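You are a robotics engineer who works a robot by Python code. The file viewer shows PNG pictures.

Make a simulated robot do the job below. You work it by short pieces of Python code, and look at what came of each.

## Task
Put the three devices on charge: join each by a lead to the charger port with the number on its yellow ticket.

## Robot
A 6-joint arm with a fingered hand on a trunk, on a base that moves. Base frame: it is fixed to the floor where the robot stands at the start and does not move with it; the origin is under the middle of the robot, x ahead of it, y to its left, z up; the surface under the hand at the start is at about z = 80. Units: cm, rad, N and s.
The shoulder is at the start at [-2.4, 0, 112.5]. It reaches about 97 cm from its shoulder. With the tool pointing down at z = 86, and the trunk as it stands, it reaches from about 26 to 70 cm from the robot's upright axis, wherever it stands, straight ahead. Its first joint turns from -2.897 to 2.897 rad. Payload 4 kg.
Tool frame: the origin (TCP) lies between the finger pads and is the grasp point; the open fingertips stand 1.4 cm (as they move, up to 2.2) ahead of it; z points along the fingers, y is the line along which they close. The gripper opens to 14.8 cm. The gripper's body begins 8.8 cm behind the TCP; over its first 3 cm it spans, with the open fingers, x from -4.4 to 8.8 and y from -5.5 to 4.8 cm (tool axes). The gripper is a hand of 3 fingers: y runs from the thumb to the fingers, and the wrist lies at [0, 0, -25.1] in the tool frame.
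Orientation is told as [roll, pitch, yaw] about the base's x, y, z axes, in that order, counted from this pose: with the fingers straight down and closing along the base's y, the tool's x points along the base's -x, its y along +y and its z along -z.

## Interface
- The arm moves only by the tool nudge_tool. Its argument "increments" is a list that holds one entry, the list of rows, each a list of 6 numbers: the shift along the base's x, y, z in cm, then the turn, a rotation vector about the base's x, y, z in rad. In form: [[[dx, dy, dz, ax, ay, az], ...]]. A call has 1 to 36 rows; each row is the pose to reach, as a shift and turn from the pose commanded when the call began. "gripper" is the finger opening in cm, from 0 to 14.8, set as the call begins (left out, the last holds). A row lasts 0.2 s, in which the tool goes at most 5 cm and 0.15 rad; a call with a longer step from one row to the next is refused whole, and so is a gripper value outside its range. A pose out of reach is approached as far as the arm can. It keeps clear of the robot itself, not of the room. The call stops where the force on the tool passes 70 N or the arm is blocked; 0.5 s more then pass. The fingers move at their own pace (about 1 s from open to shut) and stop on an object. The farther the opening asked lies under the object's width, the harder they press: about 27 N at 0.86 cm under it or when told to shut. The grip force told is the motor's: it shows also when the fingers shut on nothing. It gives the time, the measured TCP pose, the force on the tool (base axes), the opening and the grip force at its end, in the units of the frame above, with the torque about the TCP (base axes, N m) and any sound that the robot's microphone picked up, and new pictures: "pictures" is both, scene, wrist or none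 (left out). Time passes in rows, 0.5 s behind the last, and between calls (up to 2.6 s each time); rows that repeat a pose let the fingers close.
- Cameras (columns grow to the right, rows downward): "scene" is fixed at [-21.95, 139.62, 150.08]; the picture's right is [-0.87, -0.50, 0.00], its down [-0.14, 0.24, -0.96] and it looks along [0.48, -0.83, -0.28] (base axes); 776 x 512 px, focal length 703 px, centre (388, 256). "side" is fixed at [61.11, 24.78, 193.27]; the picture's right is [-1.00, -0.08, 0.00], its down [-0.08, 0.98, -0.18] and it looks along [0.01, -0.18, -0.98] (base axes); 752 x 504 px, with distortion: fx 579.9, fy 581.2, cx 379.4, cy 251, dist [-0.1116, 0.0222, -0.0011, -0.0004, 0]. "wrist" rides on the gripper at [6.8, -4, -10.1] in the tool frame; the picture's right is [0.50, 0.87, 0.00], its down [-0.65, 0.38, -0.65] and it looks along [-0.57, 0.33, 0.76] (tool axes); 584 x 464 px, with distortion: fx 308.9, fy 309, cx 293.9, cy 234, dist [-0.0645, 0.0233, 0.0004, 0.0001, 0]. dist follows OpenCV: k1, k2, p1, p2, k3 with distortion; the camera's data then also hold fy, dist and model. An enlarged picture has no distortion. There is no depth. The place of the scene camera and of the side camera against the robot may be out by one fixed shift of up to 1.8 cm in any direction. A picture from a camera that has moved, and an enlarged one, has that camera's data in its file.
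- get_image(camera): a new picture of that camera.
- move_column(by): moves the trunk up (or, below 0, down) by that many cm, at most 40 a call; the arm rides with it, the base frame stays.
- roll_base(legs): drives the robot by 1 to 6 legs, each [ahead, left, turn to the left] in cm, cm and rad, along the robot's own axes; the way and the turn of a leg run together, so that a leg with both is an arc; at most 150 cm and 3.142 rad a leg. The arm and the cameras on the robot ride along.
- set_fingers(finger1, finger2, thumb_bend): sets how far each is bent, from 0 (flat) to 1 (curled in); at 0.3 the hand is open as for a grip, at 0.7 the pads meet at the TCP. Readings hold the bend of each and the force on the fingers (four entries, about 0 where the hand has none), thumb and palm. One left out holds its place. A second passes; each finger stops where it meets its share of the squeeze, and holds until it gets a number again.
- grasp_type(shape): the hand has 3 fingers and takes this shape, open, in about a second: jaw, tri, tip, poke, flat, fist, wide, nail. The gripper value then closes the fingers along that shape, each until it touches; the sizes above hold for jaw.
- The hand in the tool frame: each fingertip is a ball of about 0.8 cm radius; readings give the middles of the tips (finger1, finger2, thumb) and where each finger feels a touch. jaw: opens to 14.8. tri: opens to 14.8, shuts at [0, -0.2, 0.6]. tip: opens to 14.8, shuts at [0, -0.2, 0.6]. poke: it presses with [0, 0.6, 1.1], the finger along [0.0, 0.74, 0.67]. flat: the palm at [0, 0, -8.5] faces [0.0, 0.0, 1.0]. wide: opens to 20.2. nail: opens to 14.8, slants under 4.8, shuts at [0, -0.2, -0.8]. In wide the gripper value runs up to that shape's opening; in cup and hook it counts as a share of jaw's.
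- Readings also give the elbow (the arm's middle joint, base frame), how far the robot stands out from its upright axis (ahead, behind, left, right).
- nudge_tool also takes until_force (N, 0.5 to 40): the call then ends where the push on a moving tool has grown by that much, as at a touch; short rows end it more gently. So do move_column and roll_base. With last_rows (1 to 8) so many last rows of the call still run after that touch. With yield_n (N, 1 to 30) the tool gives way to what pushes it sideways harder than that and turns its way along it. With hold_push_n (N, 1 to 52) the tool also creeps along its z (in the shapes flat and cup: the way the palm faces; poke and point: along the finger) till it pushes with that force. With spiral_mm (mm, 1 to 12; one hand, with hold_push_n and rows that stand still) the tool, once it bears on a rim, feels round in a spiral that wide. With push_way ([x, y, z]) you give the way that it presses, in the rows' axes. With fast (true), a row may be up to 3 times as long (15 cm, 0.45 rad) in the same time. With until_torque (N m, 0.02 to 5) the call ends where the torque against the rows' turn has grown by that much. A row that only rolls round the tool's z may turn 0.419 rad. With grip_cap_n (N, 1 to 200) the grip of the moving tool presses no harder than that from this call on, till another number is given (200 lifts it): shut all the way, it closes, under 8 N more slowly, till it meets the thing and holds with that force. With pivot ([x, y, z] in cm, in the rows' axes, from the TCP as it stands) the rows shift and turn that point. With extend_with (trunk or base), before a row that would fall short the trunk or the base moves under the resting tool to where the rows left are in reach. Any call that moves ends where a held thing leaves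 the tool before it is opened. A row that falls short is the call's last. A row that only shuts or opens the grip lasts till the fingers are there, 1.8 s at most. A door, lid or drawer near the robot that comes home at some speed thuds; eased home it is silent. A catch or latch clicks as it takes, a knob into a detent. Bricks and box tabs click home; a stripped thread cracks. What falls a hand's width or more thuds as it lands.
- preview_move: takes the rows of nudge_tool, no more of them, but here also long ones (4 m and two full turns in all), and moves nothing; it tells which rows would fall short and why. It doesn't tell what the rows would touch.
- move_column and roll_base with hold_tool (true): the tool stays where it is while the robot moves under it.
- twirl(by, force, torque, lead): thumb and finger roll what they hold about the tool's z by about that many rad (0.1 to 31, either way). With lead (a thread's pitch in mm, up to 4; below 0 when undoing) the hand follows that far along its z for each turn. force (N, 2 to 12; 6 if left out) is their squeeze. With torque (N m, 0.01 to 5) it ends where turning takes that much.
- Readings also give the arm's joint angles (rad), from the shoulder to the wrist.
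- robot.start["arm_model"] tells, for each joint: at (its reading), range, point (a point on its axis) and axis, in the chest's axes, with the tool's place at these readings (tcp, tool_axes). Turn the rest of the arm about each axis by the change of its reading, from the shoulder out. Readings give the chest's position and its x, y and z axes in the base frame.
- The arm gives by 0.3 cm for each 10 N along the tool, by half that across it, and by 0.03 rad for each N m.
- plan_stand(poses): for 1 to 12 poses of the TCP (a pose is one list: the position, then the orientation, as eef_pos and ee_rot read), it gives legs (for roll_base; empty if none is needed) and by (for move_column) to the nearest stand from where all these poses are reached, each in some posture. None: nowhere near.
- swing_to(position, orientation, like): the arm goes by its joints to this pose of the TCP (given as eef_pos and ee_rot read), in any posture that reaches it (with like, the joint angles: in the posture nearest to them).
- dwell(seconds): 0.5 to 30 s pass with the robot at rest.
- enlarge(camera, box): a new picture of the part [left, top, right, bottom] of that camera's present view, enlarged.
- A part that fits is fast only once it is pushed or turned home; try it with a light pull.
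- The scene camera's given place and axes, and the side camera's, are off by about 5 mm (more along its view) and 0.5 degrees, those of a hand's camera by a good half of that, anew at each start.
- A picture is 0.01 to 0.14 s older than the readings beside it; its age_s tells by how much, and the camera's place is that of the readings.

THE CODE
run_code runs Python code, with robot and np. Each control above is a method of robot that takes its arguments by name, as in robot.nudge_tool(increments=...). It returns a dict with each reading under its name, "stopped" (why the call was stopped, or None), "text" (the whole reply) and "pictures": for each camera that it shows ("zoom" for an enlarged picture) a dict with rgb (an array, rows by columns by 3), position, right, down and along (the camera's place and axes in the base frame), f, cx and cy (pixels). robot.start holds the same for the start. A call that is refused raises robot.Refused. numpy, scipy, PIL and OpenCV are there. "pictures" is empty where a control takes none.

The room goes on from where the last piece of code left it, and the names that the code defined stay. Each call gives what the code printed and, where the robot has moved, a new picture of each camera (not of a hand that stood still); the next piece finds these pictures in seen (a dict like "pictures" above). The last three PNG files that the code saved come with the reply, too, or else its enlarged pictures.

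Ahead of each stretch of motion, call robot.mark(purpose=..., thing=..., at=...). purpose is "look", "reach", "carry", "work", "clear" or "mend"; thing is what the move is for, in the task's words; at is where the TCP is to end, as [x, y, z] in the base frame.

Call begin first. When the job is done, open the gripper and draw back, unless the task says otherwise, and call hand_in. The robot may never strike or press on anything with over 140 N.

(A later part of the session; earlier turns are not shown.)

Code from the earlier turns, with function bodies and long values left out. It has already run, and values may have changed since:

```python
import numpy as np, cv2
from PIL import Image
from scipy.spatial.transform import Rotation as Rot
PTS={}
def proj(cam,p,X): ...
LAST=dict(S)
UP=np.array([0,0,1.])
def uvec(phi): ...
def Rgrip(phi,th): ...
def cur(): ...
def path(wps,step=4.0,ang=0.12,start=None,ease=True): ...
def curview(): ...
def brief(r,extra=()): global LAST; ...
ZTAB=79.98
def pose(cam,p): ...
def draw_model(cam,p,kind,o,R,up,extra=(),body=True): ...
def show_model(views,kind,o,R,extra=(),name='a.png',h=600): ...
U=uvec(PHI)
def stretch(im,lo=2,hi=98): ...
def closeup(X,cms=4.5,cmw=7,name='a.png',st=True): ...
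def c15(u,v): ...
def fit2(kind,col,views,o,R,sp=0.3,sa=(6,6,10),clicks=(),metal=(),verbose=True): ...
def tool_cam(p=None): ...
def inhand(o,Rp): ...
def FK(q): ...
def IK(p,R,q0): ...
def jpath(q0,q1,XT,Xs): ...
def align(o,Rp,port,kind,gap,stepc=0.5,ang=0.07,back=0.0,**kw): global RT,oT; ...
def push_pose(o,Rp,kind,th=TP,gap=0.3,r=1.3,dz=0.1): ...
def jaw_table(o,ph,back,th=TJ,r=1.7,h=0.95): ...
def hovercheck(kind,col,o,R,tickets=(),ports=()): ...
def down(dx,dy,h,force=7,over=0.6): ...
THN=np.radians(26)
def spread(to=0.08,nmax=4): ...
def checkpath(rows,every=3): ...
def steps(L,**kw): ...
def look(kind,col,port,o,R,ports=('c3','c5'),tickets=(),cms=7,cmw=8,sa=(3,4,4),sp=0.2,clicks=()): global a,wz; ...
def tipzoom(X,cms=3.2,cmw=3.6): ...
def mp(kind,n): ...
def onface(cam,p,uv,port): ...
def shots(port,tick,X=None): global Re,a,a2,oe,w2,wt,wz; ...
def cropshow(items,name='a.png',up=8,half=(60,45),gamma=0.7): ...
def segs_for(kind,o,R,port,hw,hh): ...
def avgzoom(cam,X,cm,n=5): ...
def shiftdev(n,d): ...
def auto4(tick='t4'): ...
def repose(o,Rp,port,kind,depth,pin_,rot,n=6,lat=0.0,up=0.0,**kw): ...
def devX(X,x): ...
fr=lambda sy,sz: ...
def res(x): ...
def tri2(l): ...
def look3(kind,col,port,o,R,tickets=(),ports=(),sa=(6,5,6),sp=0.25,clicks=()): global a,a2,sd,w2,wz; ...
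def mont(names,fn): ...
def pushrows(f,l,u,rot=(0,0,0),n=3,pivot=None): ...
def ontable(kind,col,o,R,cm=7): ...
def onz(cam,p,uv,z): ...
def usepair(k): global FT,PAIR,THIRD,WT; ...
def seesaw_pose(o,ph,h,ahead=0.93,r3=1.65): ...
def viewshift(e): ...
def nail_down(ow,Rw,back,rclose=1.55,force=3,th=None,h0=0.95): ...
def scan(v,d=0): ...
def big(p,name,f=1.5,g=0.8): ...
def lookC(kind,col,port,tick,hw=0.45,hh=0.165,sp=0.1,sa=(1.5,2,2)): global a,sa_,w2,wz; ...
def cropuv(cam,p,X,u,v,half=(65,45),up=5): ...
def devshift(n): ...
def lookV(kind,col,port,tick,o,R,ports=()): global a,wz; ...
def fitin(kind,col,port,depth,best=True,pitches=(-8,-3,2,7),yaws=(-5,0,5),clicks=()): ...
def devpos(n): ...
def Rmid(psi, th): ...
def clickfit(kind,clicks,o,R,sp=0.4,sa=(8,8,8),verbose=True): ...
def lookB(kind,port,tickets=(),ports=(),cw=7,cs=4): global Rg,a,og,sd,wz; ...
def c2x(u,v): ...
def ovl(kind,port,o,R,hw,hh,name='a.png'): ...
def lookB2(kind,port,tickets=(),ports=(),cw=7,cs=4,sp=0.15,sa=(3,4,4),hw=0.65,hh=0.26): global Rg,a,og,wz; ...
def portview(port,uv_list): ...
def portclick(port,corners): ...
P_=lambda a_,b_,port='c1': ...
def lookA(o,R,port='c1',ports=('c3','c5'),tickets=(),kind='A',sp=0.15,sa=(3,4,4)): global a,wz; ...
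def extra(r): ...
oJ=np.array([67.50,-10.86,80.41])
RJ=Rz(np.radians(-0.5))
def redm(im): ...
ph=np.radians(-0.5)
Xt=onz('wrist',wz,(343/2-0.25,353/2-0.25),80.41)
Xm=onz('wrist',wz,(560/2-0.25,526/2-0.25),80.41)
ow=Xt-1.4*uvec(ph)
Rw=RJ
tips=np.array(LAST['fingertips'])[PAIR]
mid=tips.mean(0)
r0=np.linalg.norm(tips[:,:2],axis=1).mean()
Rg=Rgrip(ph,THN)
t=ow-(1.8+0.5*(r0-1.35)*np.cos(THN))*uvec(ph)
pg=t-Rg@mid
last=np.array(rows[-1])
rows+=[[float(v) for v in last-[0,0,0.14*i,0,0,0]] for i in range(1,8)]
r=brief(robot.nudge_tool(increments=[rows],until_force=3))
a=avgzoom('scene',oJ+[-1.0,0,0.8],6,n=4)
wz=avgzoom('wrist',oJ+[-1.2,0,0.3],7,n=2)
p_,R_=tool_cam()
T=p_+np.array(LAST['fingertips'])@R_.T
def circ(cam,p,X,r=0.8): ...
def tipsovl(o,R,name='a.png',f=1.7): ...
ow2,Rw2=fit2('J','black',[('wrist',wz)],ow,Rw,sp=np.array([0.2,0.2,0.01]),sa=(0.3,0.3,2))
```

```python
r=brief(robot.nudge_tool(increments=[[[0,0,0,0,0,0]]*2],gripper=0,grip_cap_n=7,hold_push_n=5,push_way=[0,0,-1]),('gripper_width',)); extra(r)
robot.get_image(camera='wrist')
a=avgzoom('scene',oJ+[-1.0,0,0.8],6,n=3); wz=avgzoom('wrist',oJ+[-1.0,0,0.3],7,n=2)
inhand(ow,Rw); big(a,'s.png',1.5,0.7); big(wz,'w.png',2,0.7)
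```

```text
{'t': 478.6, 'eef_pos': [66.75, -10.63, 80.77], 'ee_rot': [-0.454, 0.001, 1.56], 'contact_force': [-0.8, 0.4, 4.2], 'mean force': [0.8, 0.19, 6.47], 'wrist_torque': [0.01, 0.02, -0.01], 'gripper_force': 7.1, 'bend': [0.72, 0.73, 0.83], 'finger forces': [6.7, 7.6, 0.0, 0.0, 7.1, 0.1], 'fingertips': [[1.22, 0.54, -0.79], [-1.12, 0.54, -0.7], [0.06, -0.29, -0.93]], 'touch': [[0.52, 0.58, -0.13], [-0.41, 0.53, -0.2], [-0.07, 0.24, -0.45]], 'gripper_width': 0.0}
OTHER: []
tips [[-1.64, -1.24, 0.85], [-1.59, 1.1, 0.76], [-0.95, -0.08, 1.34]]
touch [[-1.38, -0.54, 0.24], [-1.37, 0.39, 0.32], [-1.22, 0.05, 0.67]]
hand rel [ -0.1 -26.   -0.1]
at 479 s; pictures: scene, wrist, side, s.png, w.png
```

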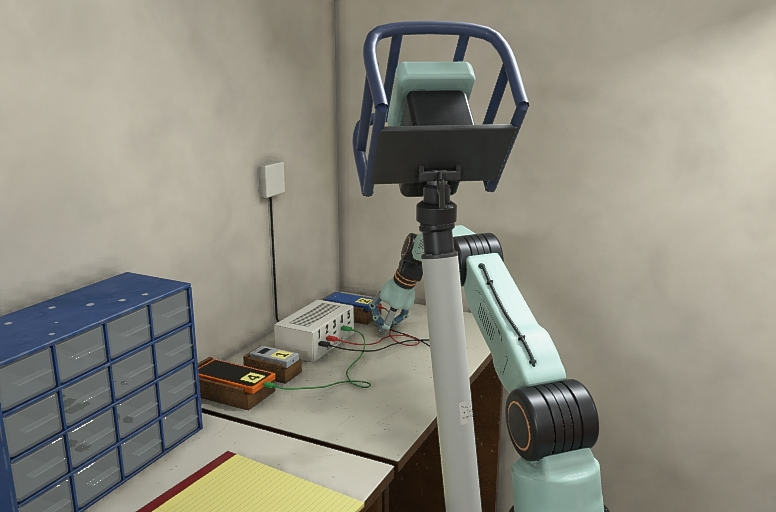

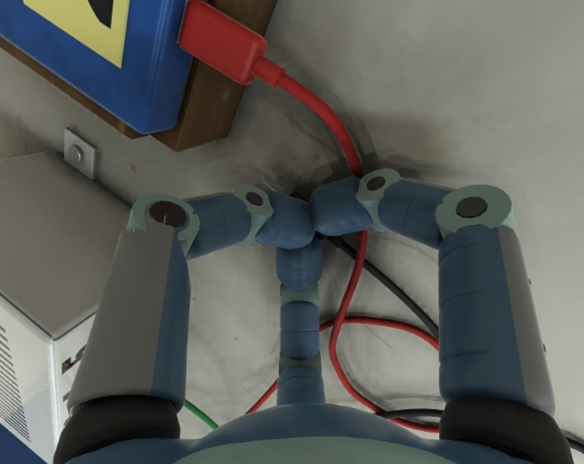

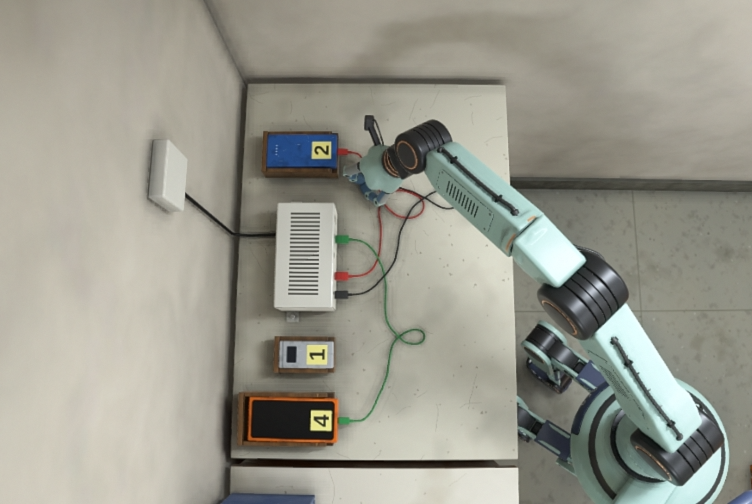

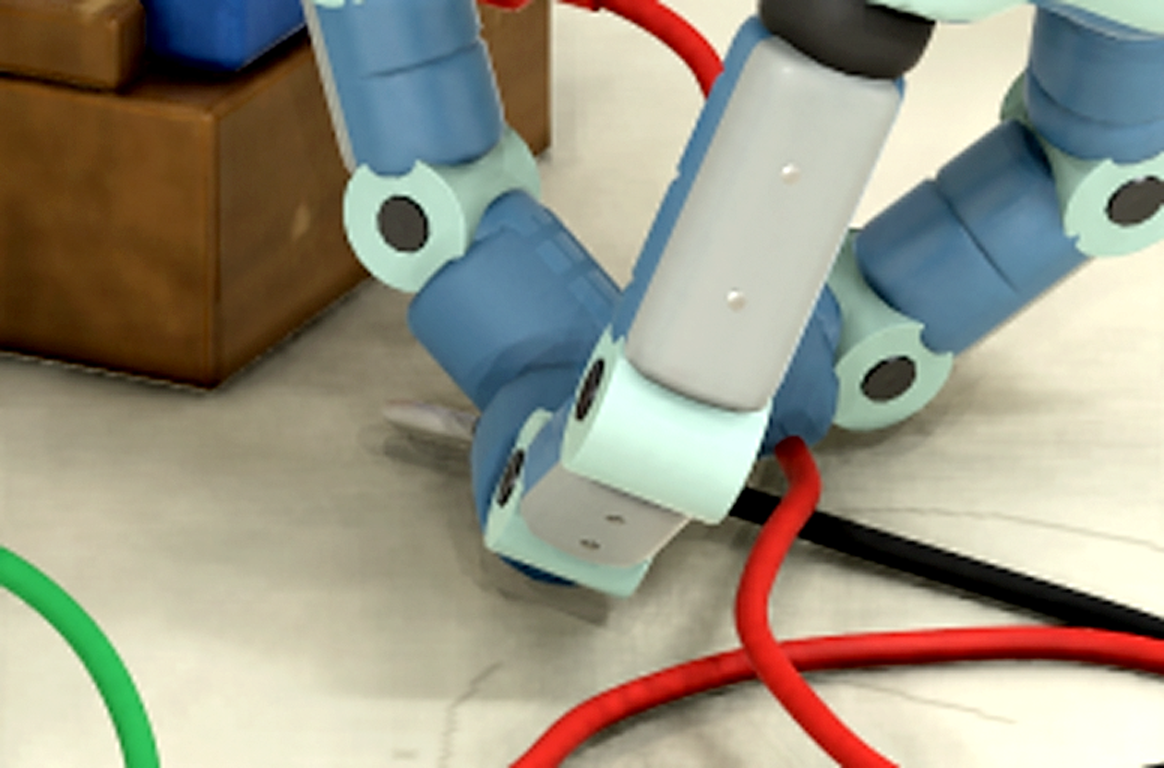

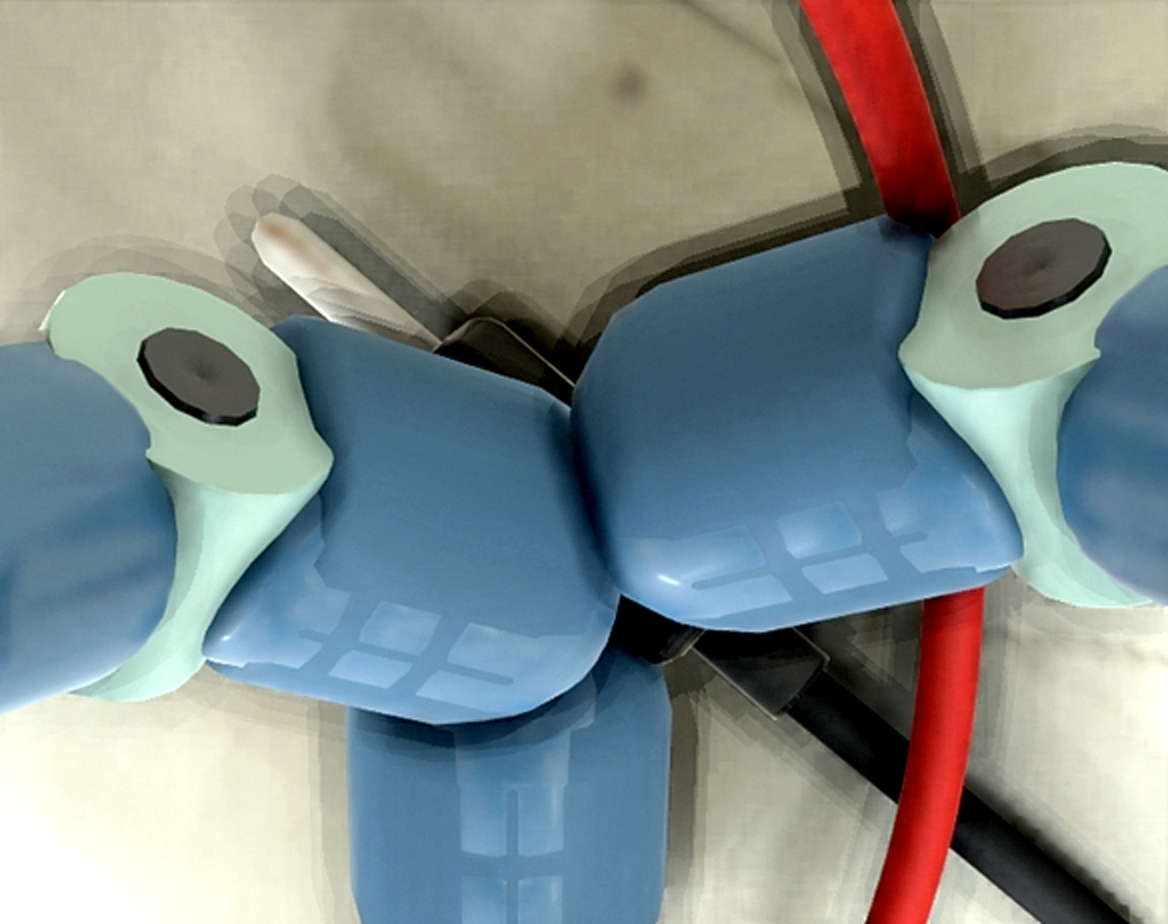

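```python
Xtip=tri2([('scene',a,(386/1.5-0.17,410/1.5-0.17)),('wrist',wz,(262/2-0.25,224/2-0.25))]); print('pin tip',Xtip)
r=brief(robot.set_fingers(thumb_bend=0.55),('shape',)); extra(r)
robot.get_image(camera='wrist')
a=avgzoom('scene',oJ+[-1.0,0,0.8],6,n=3); wz=avgzoom('wrist',oJ+[-1.0,0,0.3],7,n=2)
inhand(ow,Rw); big(a,'s.png',1.5,0.7); big(wz,'w.png',2,0.7)
```

```text
pin tip [ 68.99  -10.694  80.469]
{'t': 479.7, 'eef_pos': [66.73, -10.61, 80.52], 'ee_rot': [-0.452, 0.001, 1.56], 'contact_force': [-1.7, -0.6, 3.2], 'mean force': [-1.44, 0.04, 4.04], 'wrist_torque': [0.0, 0.04, 0.01], 'gripper_force': 4.0, 'bend': [0.73, 0.73, 0.62], 'finger forces': [4.3, 4.4, 0.0, 0.1, 0.0, 0.1], 'fingertips': [[1.12, 0.46, -0.85], [-1.07, 0.3, -0.81], [-0.03, -1.04, -0.78]], 'touch': [[0.44, 0.53, -0.14], [-0.46, 0.51, -0.09], None], 'shape': 'fingers'}
OTHER: []
tips [[-1.68, -1.1, 0.81], [-1.52, 1.09, 0.84], [-0.3, 0.05, 1.4]]
touch [[-1.43, -0.42, 0.14], [-1.39, 0.48, 0.1]]
hand rel [ -0.1 -25.9  -0.1]
at 480 s; pictures: scene, wrist, side, s.png, w.png
```

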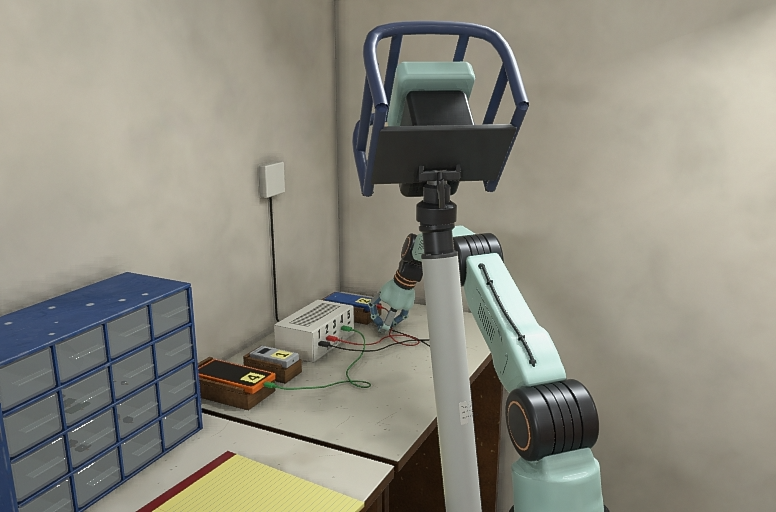

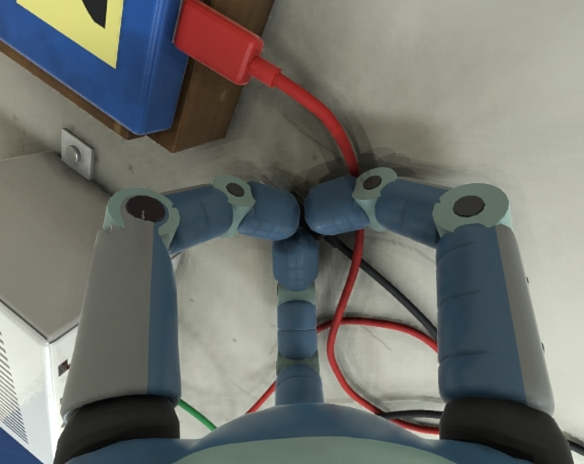

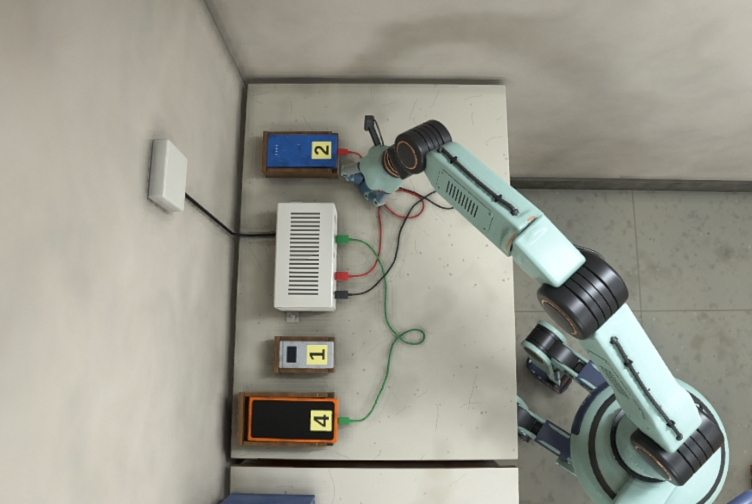

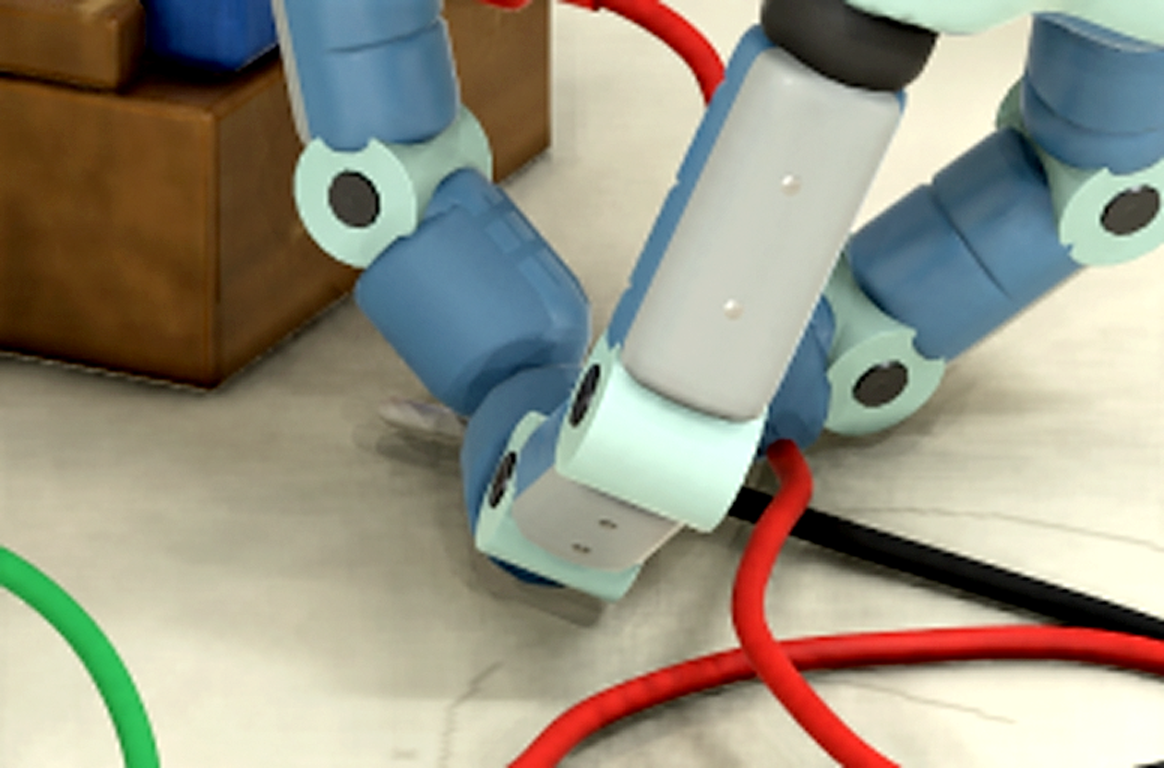

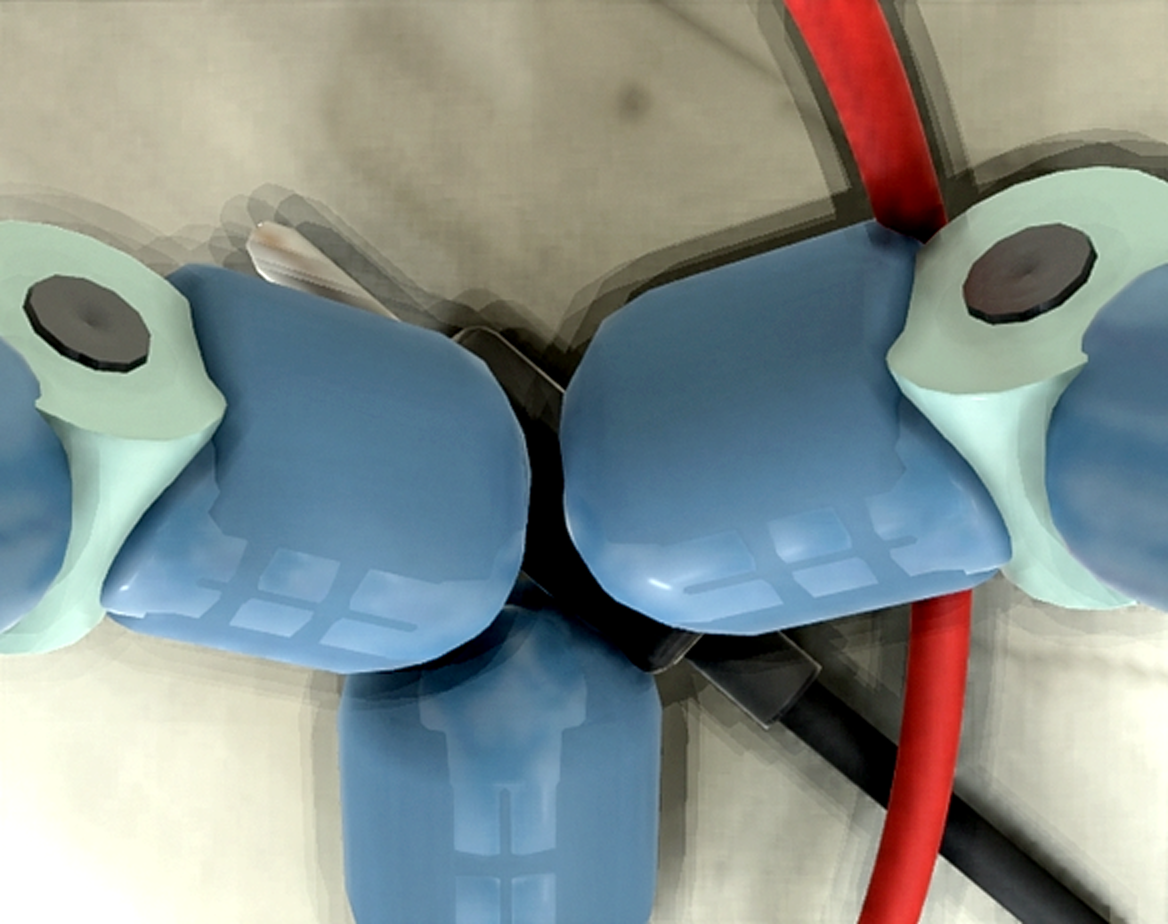

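```python
p_,R_=tool_cam(); X0=ow+Rw@[-1.4,0,0]
robot.mark(purpose="carry",thing="black lead's round plug",at=[float(v) for v in PTS['d1']-1.0*U+[0,0,0.1]])
rows=[]
for s,z in ((0.0,0.1),(0.2,0.16),(0.55,0.17),(0.87,0.14),(1.0,0.08)):
    rv=np.radians([0,0,4.8*s]); p=X0+np.array([0.15*s,1.0*s,z])+Rot.from_rotvec(rv).apply(p_-X0); rows.append([float(v) for v in np.r_[p-p_,rv]])
oT=R_.T@(ow+[0.1,-0.05,0]-p_); RT=R_.T@Rw
r=brief(robot.nudge_tool(increments=[rows])); extra(r)
robot.get_image(camera='wrist'); curview()
p_,R_=cur(); og=p_+R_@oT; Rg=R_@RT
a=avgzoom('scene',og+[-0.5,0,0.8],7,n=3); wz=avgzoom('wrist',og+[-0.5,0,0.3],9,n=2)
inhand(og,Rg); big(a,'s.png',1.5,0.7); big(wz,'w.png',2,0.7)
```

```text
{'t': 481.2, 'eef_pos': [66.85, -9.56, 80.51], 'ee_rot': [-0.45, 0.009, 1.645], 'contact_force': [1.0, -0.6, 1.1], 'wrist_torque': [-0.01, -0.01, 0.04], 'gripper_force': 3.4, 'bend': [0.73, 0.73, 0.62], 'finger forces': [3.5, 3.4, 0.1, 0.0, 0.0, 0.1], 'fingertips': [[1.21, 0.35, -0.79], [-1.05, 0.3, -0.64], [-0.03, -1.04, -0.78]], 'touch': [[0.48, 0.55, -0.04], [-0.39, 0.4, -0.14], None]}
OTHER: []
tips [[-1.71, -1.22, 0.79], [-1.6, 1.04, 0.68], [-0.45, 0.02, 1.39]]
touch [[-1.56, -0.49, 0.03], [-1.47, 0.38, 0.19]]
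hand rel [ -0.1 -25.9  -0.1]
at 481 s; pictures: scene, wrist, side, s.png, w.png
```

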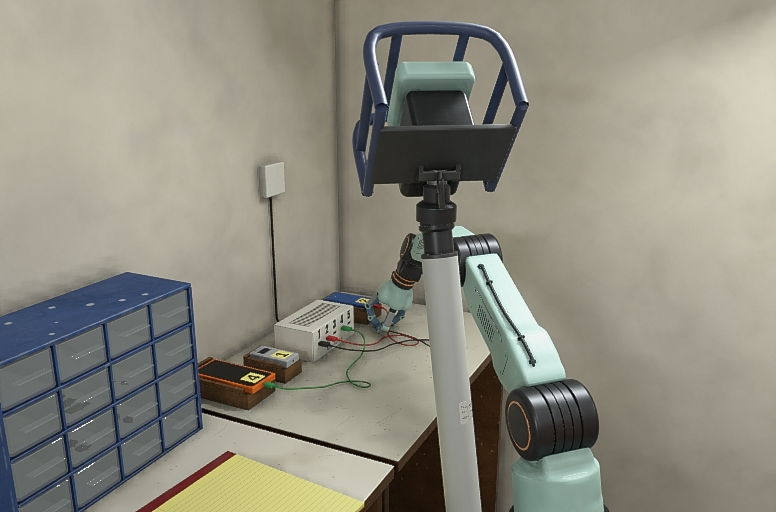

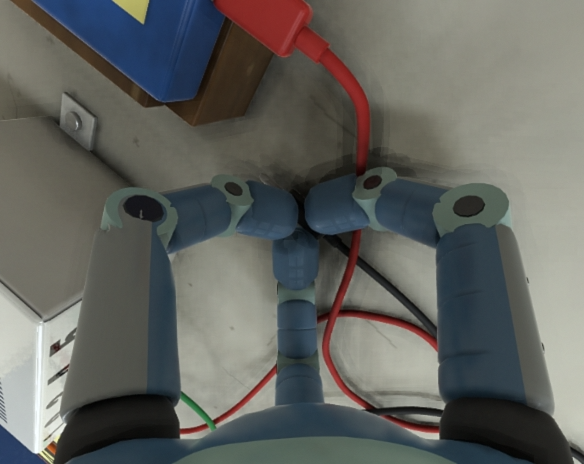

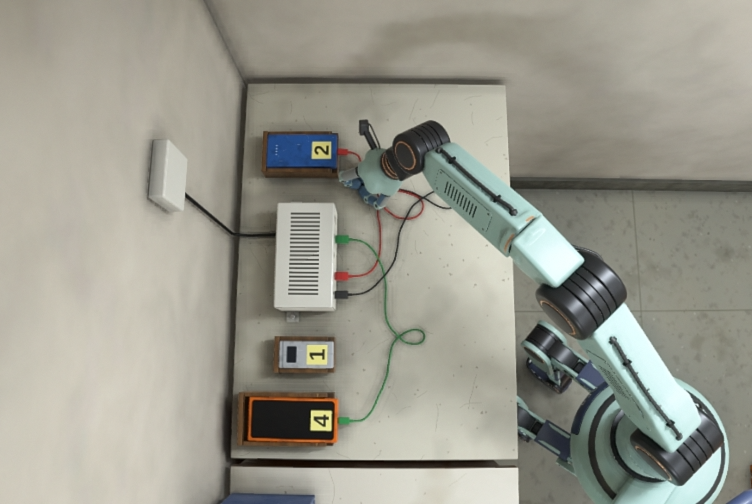

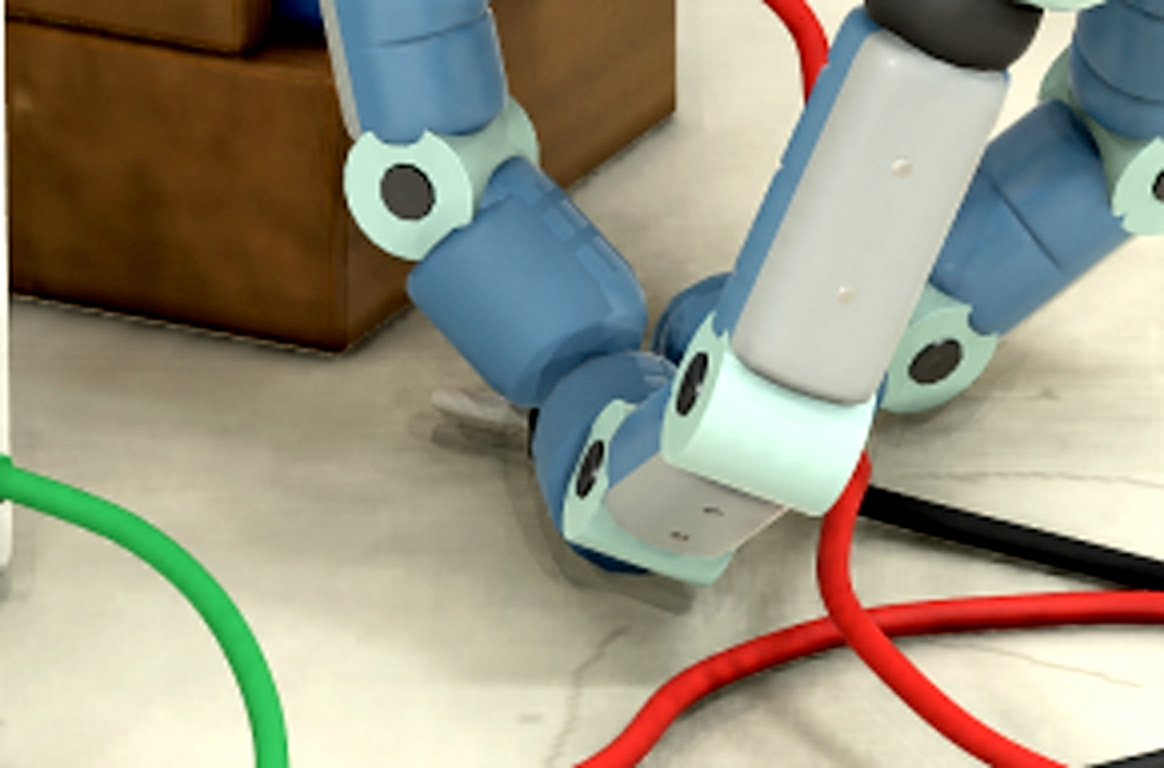

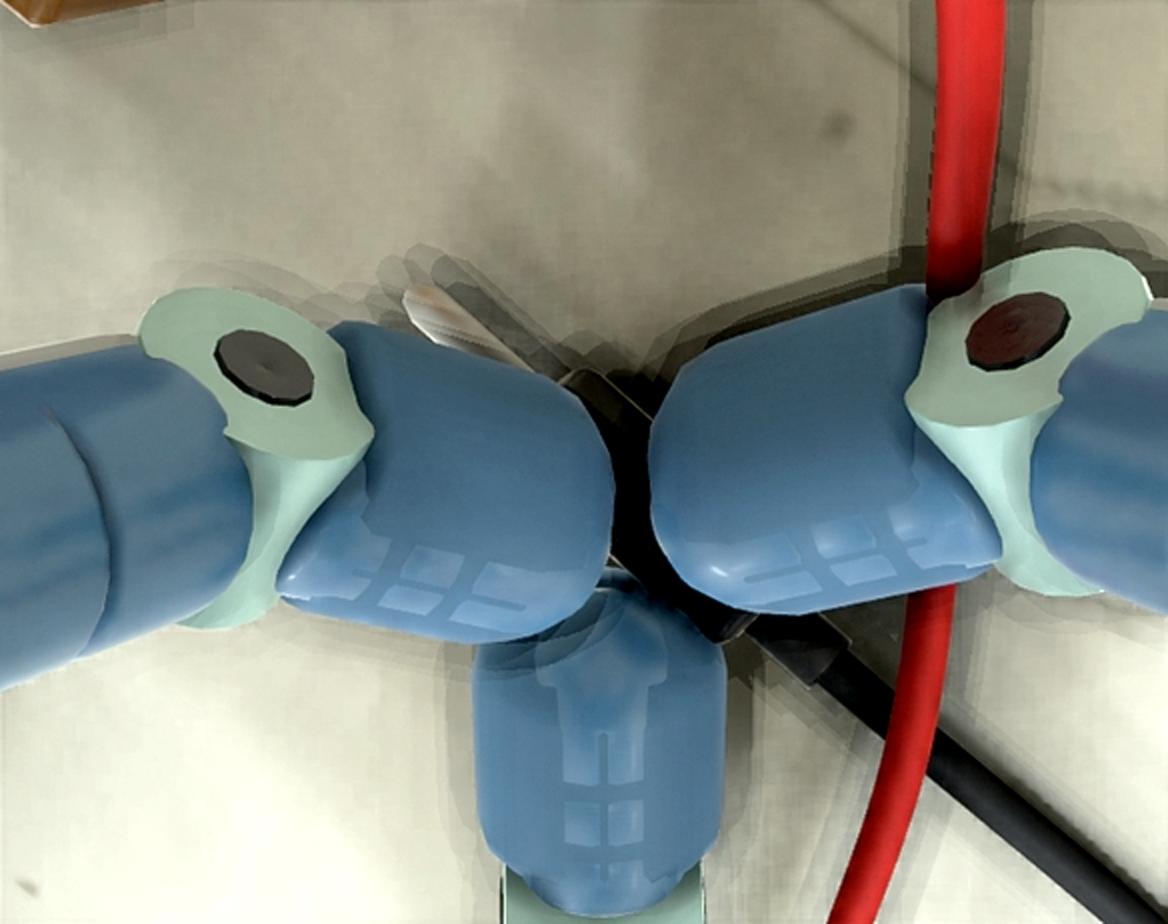

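```python
r=brief(robot.set_fingers(thumb_bend=0.15),('shape',)); extra(r)
r=brief(robot.nudge_tool(increments=[[[0,0,0,0,0,0]]],grip_cap_n=200),('shape',)); extra(r)
robot.get_image(camera='wrist'); curview()
a=avgzoom('scene',og+[0.5,0,1.3],9,n=3); wz=avgzoom('wrist',og+[-0.8,0,0.3],7,n=2)
inhand(og,Rg); big(a,'s.png',1.5,0.7); big(wz,'w.png',2,0.7)
```

```text
{'t': 482.3, 'eef_pos': [66.84, -9.55, 80.51], 'ee_rot': [-0.45, 0.009, 1.645], 'contact_force': [0.2, -0.5, 1.2], 'mean force': [0.34, -0.79, 1.27], 'wrist_torque': [-0.02, -0.02, 0.01], 'gripper_force': 3.3, 'bend': [0.73, 0.73, 0.37], 'finger forces': [3.6, 3.4, 0.1, 0.0, 0.0, 0.0], 'fingertips': [[1.21, 0.35, -0.79], [-1.05, 0.3, -0.64], [-0.06, -3.7, 0.39]], 'touch': [[0.55, 0.52, -0.17], [-0.29, 0.42, -0.11], None], 'shape': 'fingers'}
OTHER: []
{'t': 483.0, 'eef_pos': [66.84, -9.55, 80.51], 'ee_rot': [-0.45, 0.009, 1.645], 'contact_force': [-0.1, -0.2, 1.7], 'mean force': [0.19, -0.85, 0.91], 'wrist_torque': [0.0, 0.02, -0.01], 'gripper_force': 3.6, 'bend': [0.73, 0.73, 0.22], 'finger forces': [3.6, 3.5, 0.0, 0.1, 0.0, 0.0], 'fingertips': [[1.21, 0.35, -0.79], [-1.05, 0.3, -0.64], [-0.04, -8.85, 0.19]], 'touch': [[0.48, 0.46, -0.08], [-0.36, 0.41, -0.15], None], 'shape': 'fingers'}
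OTHER: []
tips [[-1.72, -1.21, 0.78], [-1.61, 1.05, 0.67], [6.99, 0.03, 3.92]]
touch [[-1.51, -0.48, 0.1], [-1.49, 0.36, 0.18]]
hand rel [ -0.1 -25.9  -0.1]
at 483 s; pictures: scene, wrist, side, s.png, w.png
```

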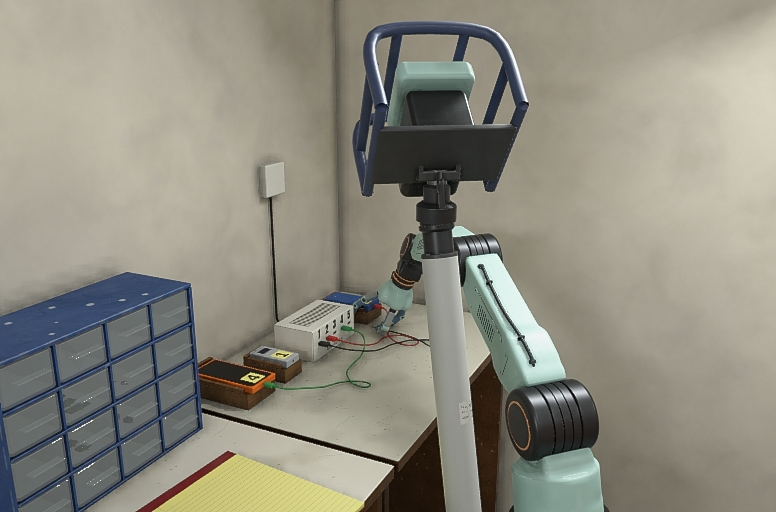

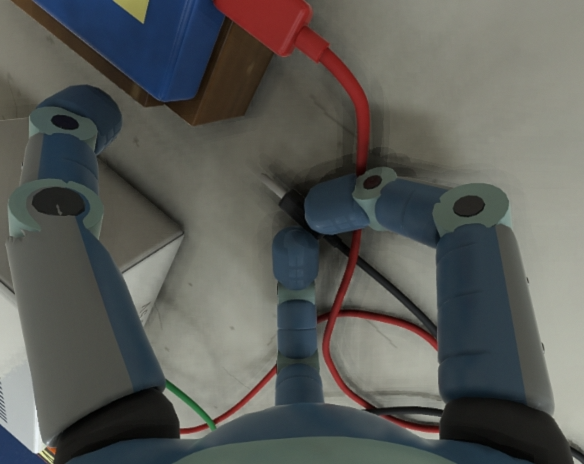

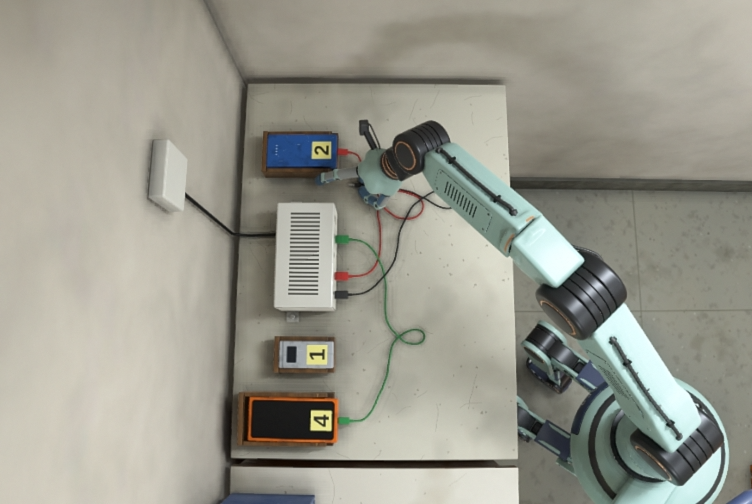

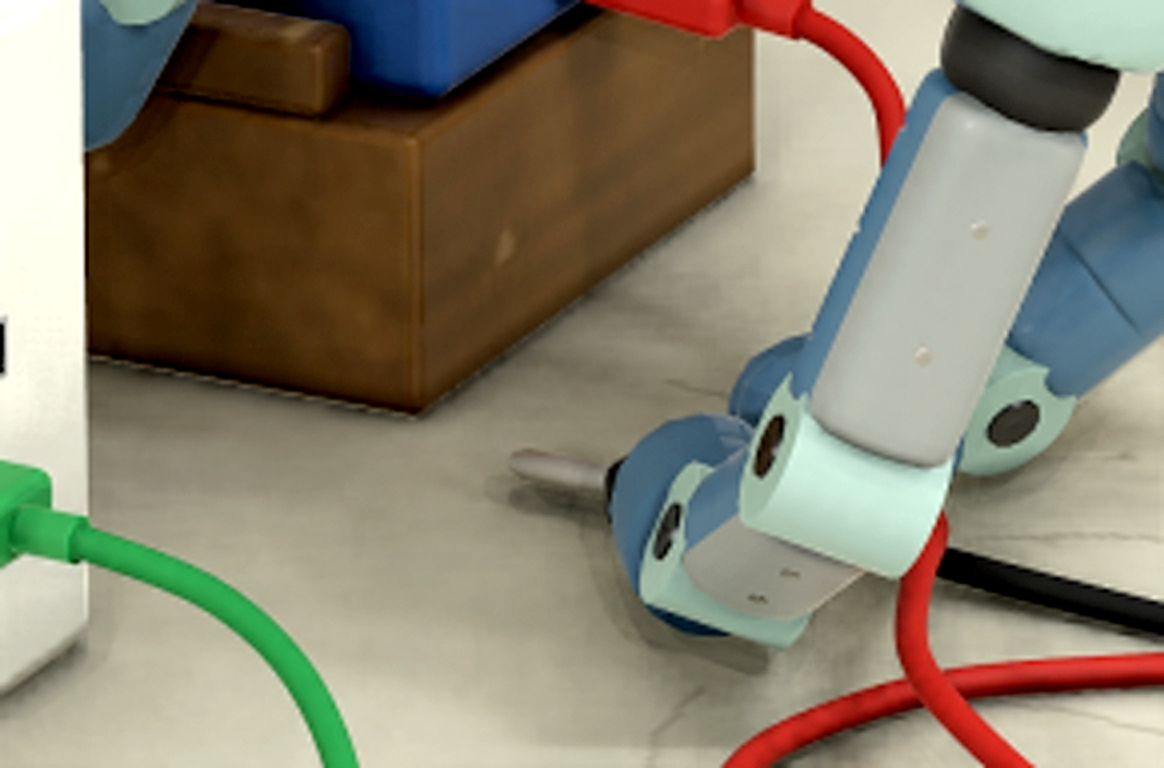

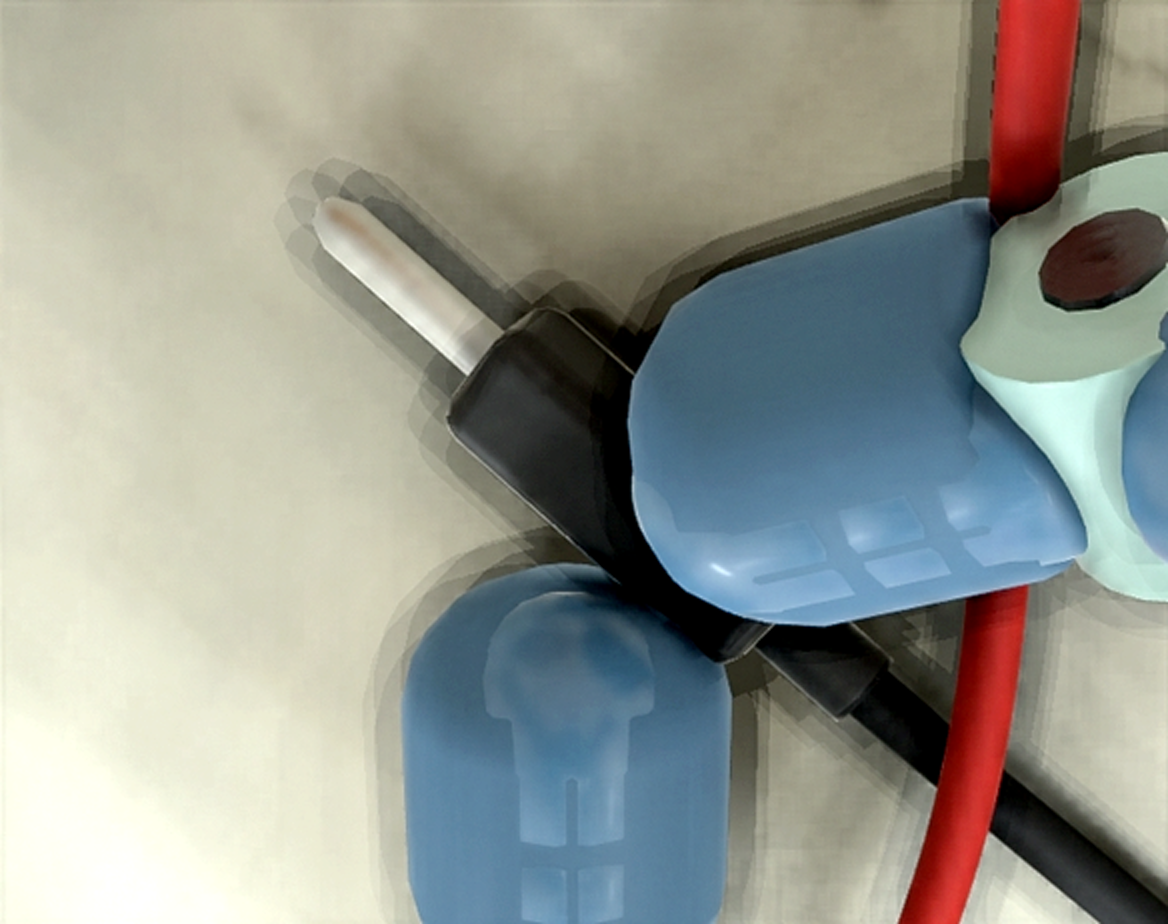

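```python
r=brief(robot.nudge_tool(increments=[[[0,0,-0.08,0,0,0]]],gripper=0),('shape','gripper_width'))
if min(r['finger forces'][:2])<10 and r['bend'][2]<0.5:
    r=brief(robot.nudge_tool(increments=[[[0,0,-0.02,0,0,0]]]),('shape','gripper_width'))
r=brief(robot.set_fingers(thumb_bend=0.05),('shape',)); extra(r)
robot.get_image(camera='wrist'); curview()
a=avgzoom('scene',og+[-0.3,0,0.6],6,n=3); wz=avgzoom('wrist',og+[-0.8,0,0.3],7,n=2)
inhand(og,Rg); big(a,'s.png',1.5,0.7); big(wz,'w.png',2,0.7)
```

```text
{'t': 483.6, 'eef_pos': [66.85, -9.53, 80.49], 'ee_rot': [-0.45, 0.009, 1.645], 'contact_force': [0.9, -0.6, 2.1], 'wrist_torque': [-0.03, -0.01, 0.01], 'gripper_force': 0.1, 'bend': [0.72, 0.73, 0.33], 'finger forces': [1.3, 1.7, 0.0, 0.1, 0.0, 0.0], 'fingertips': [[1.2, 0.49, -0.8], [-1.0, 0.43, -0.86], [0.04, -7.26, 0.59]], 'touch': [[0.58, 0.63, -0.15], [-0.31, 0.63, -0.21], None], 'shape': 'nail', 'gripper_width': 7.17}
{'t': 484.4, 'eef_pos': [66.86, -9.55, 80.47], 'ee_rot': [-0.45, 0.008, 1.646], 'contact_force': [0.5, -0.4, 1.1], 'wrist_torque': [0.0, 0.03, 0.03], 'gripper_force': 27.0, 'bend': [0.73, 0.74, 0.31], 'finger forces': [9.6, 9.5, 0.0, 0.1, 0.0, 0.0], 'fingertips': [[1.2, 0.32, -0.8], [-0.97, 0.19, -0.86], [0.0, -6.62, 0.77]], 'touch': [[0.52, 0.44, -0.13], [-0.26, 0.31, -0.24], None], 'shape': 'nail', 'gripper_width': 7.49}
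{'t': 485.4, 'eef_pos': [66.88, -9.53, 80.45], 'ee_rot': [-0.45, 0.007, 1.647], 'contact_force': [0.3, 0.0, -1.1], 'mean force': [0.36, -0.64, 0.29], 'wrist_torque': [-0.04, 0.0, 0.02], 'gripper_force': 0.1, 'bend': [0.8, 0.9, 0.1], 'finger forces': [0.0, 0.0, 0.1, 0.0, 0.1, 0.0], 'fingertips': [[0.01, -0.03, -1.42], [0.81, -1.19, -2.81], [-0.02, -10.78, -1.11]], 'shape': 'fingers'}
OTHER: []
tips [[-1.78, 0.05, 1.46], [-1.35, -0.75, 3.22], [8.02, 0.08, 5.88]]
hand rel [  0.1 -25.9  -0. ]
at 485 s; pictures: scene, wrist, side, s.png, w.png
```

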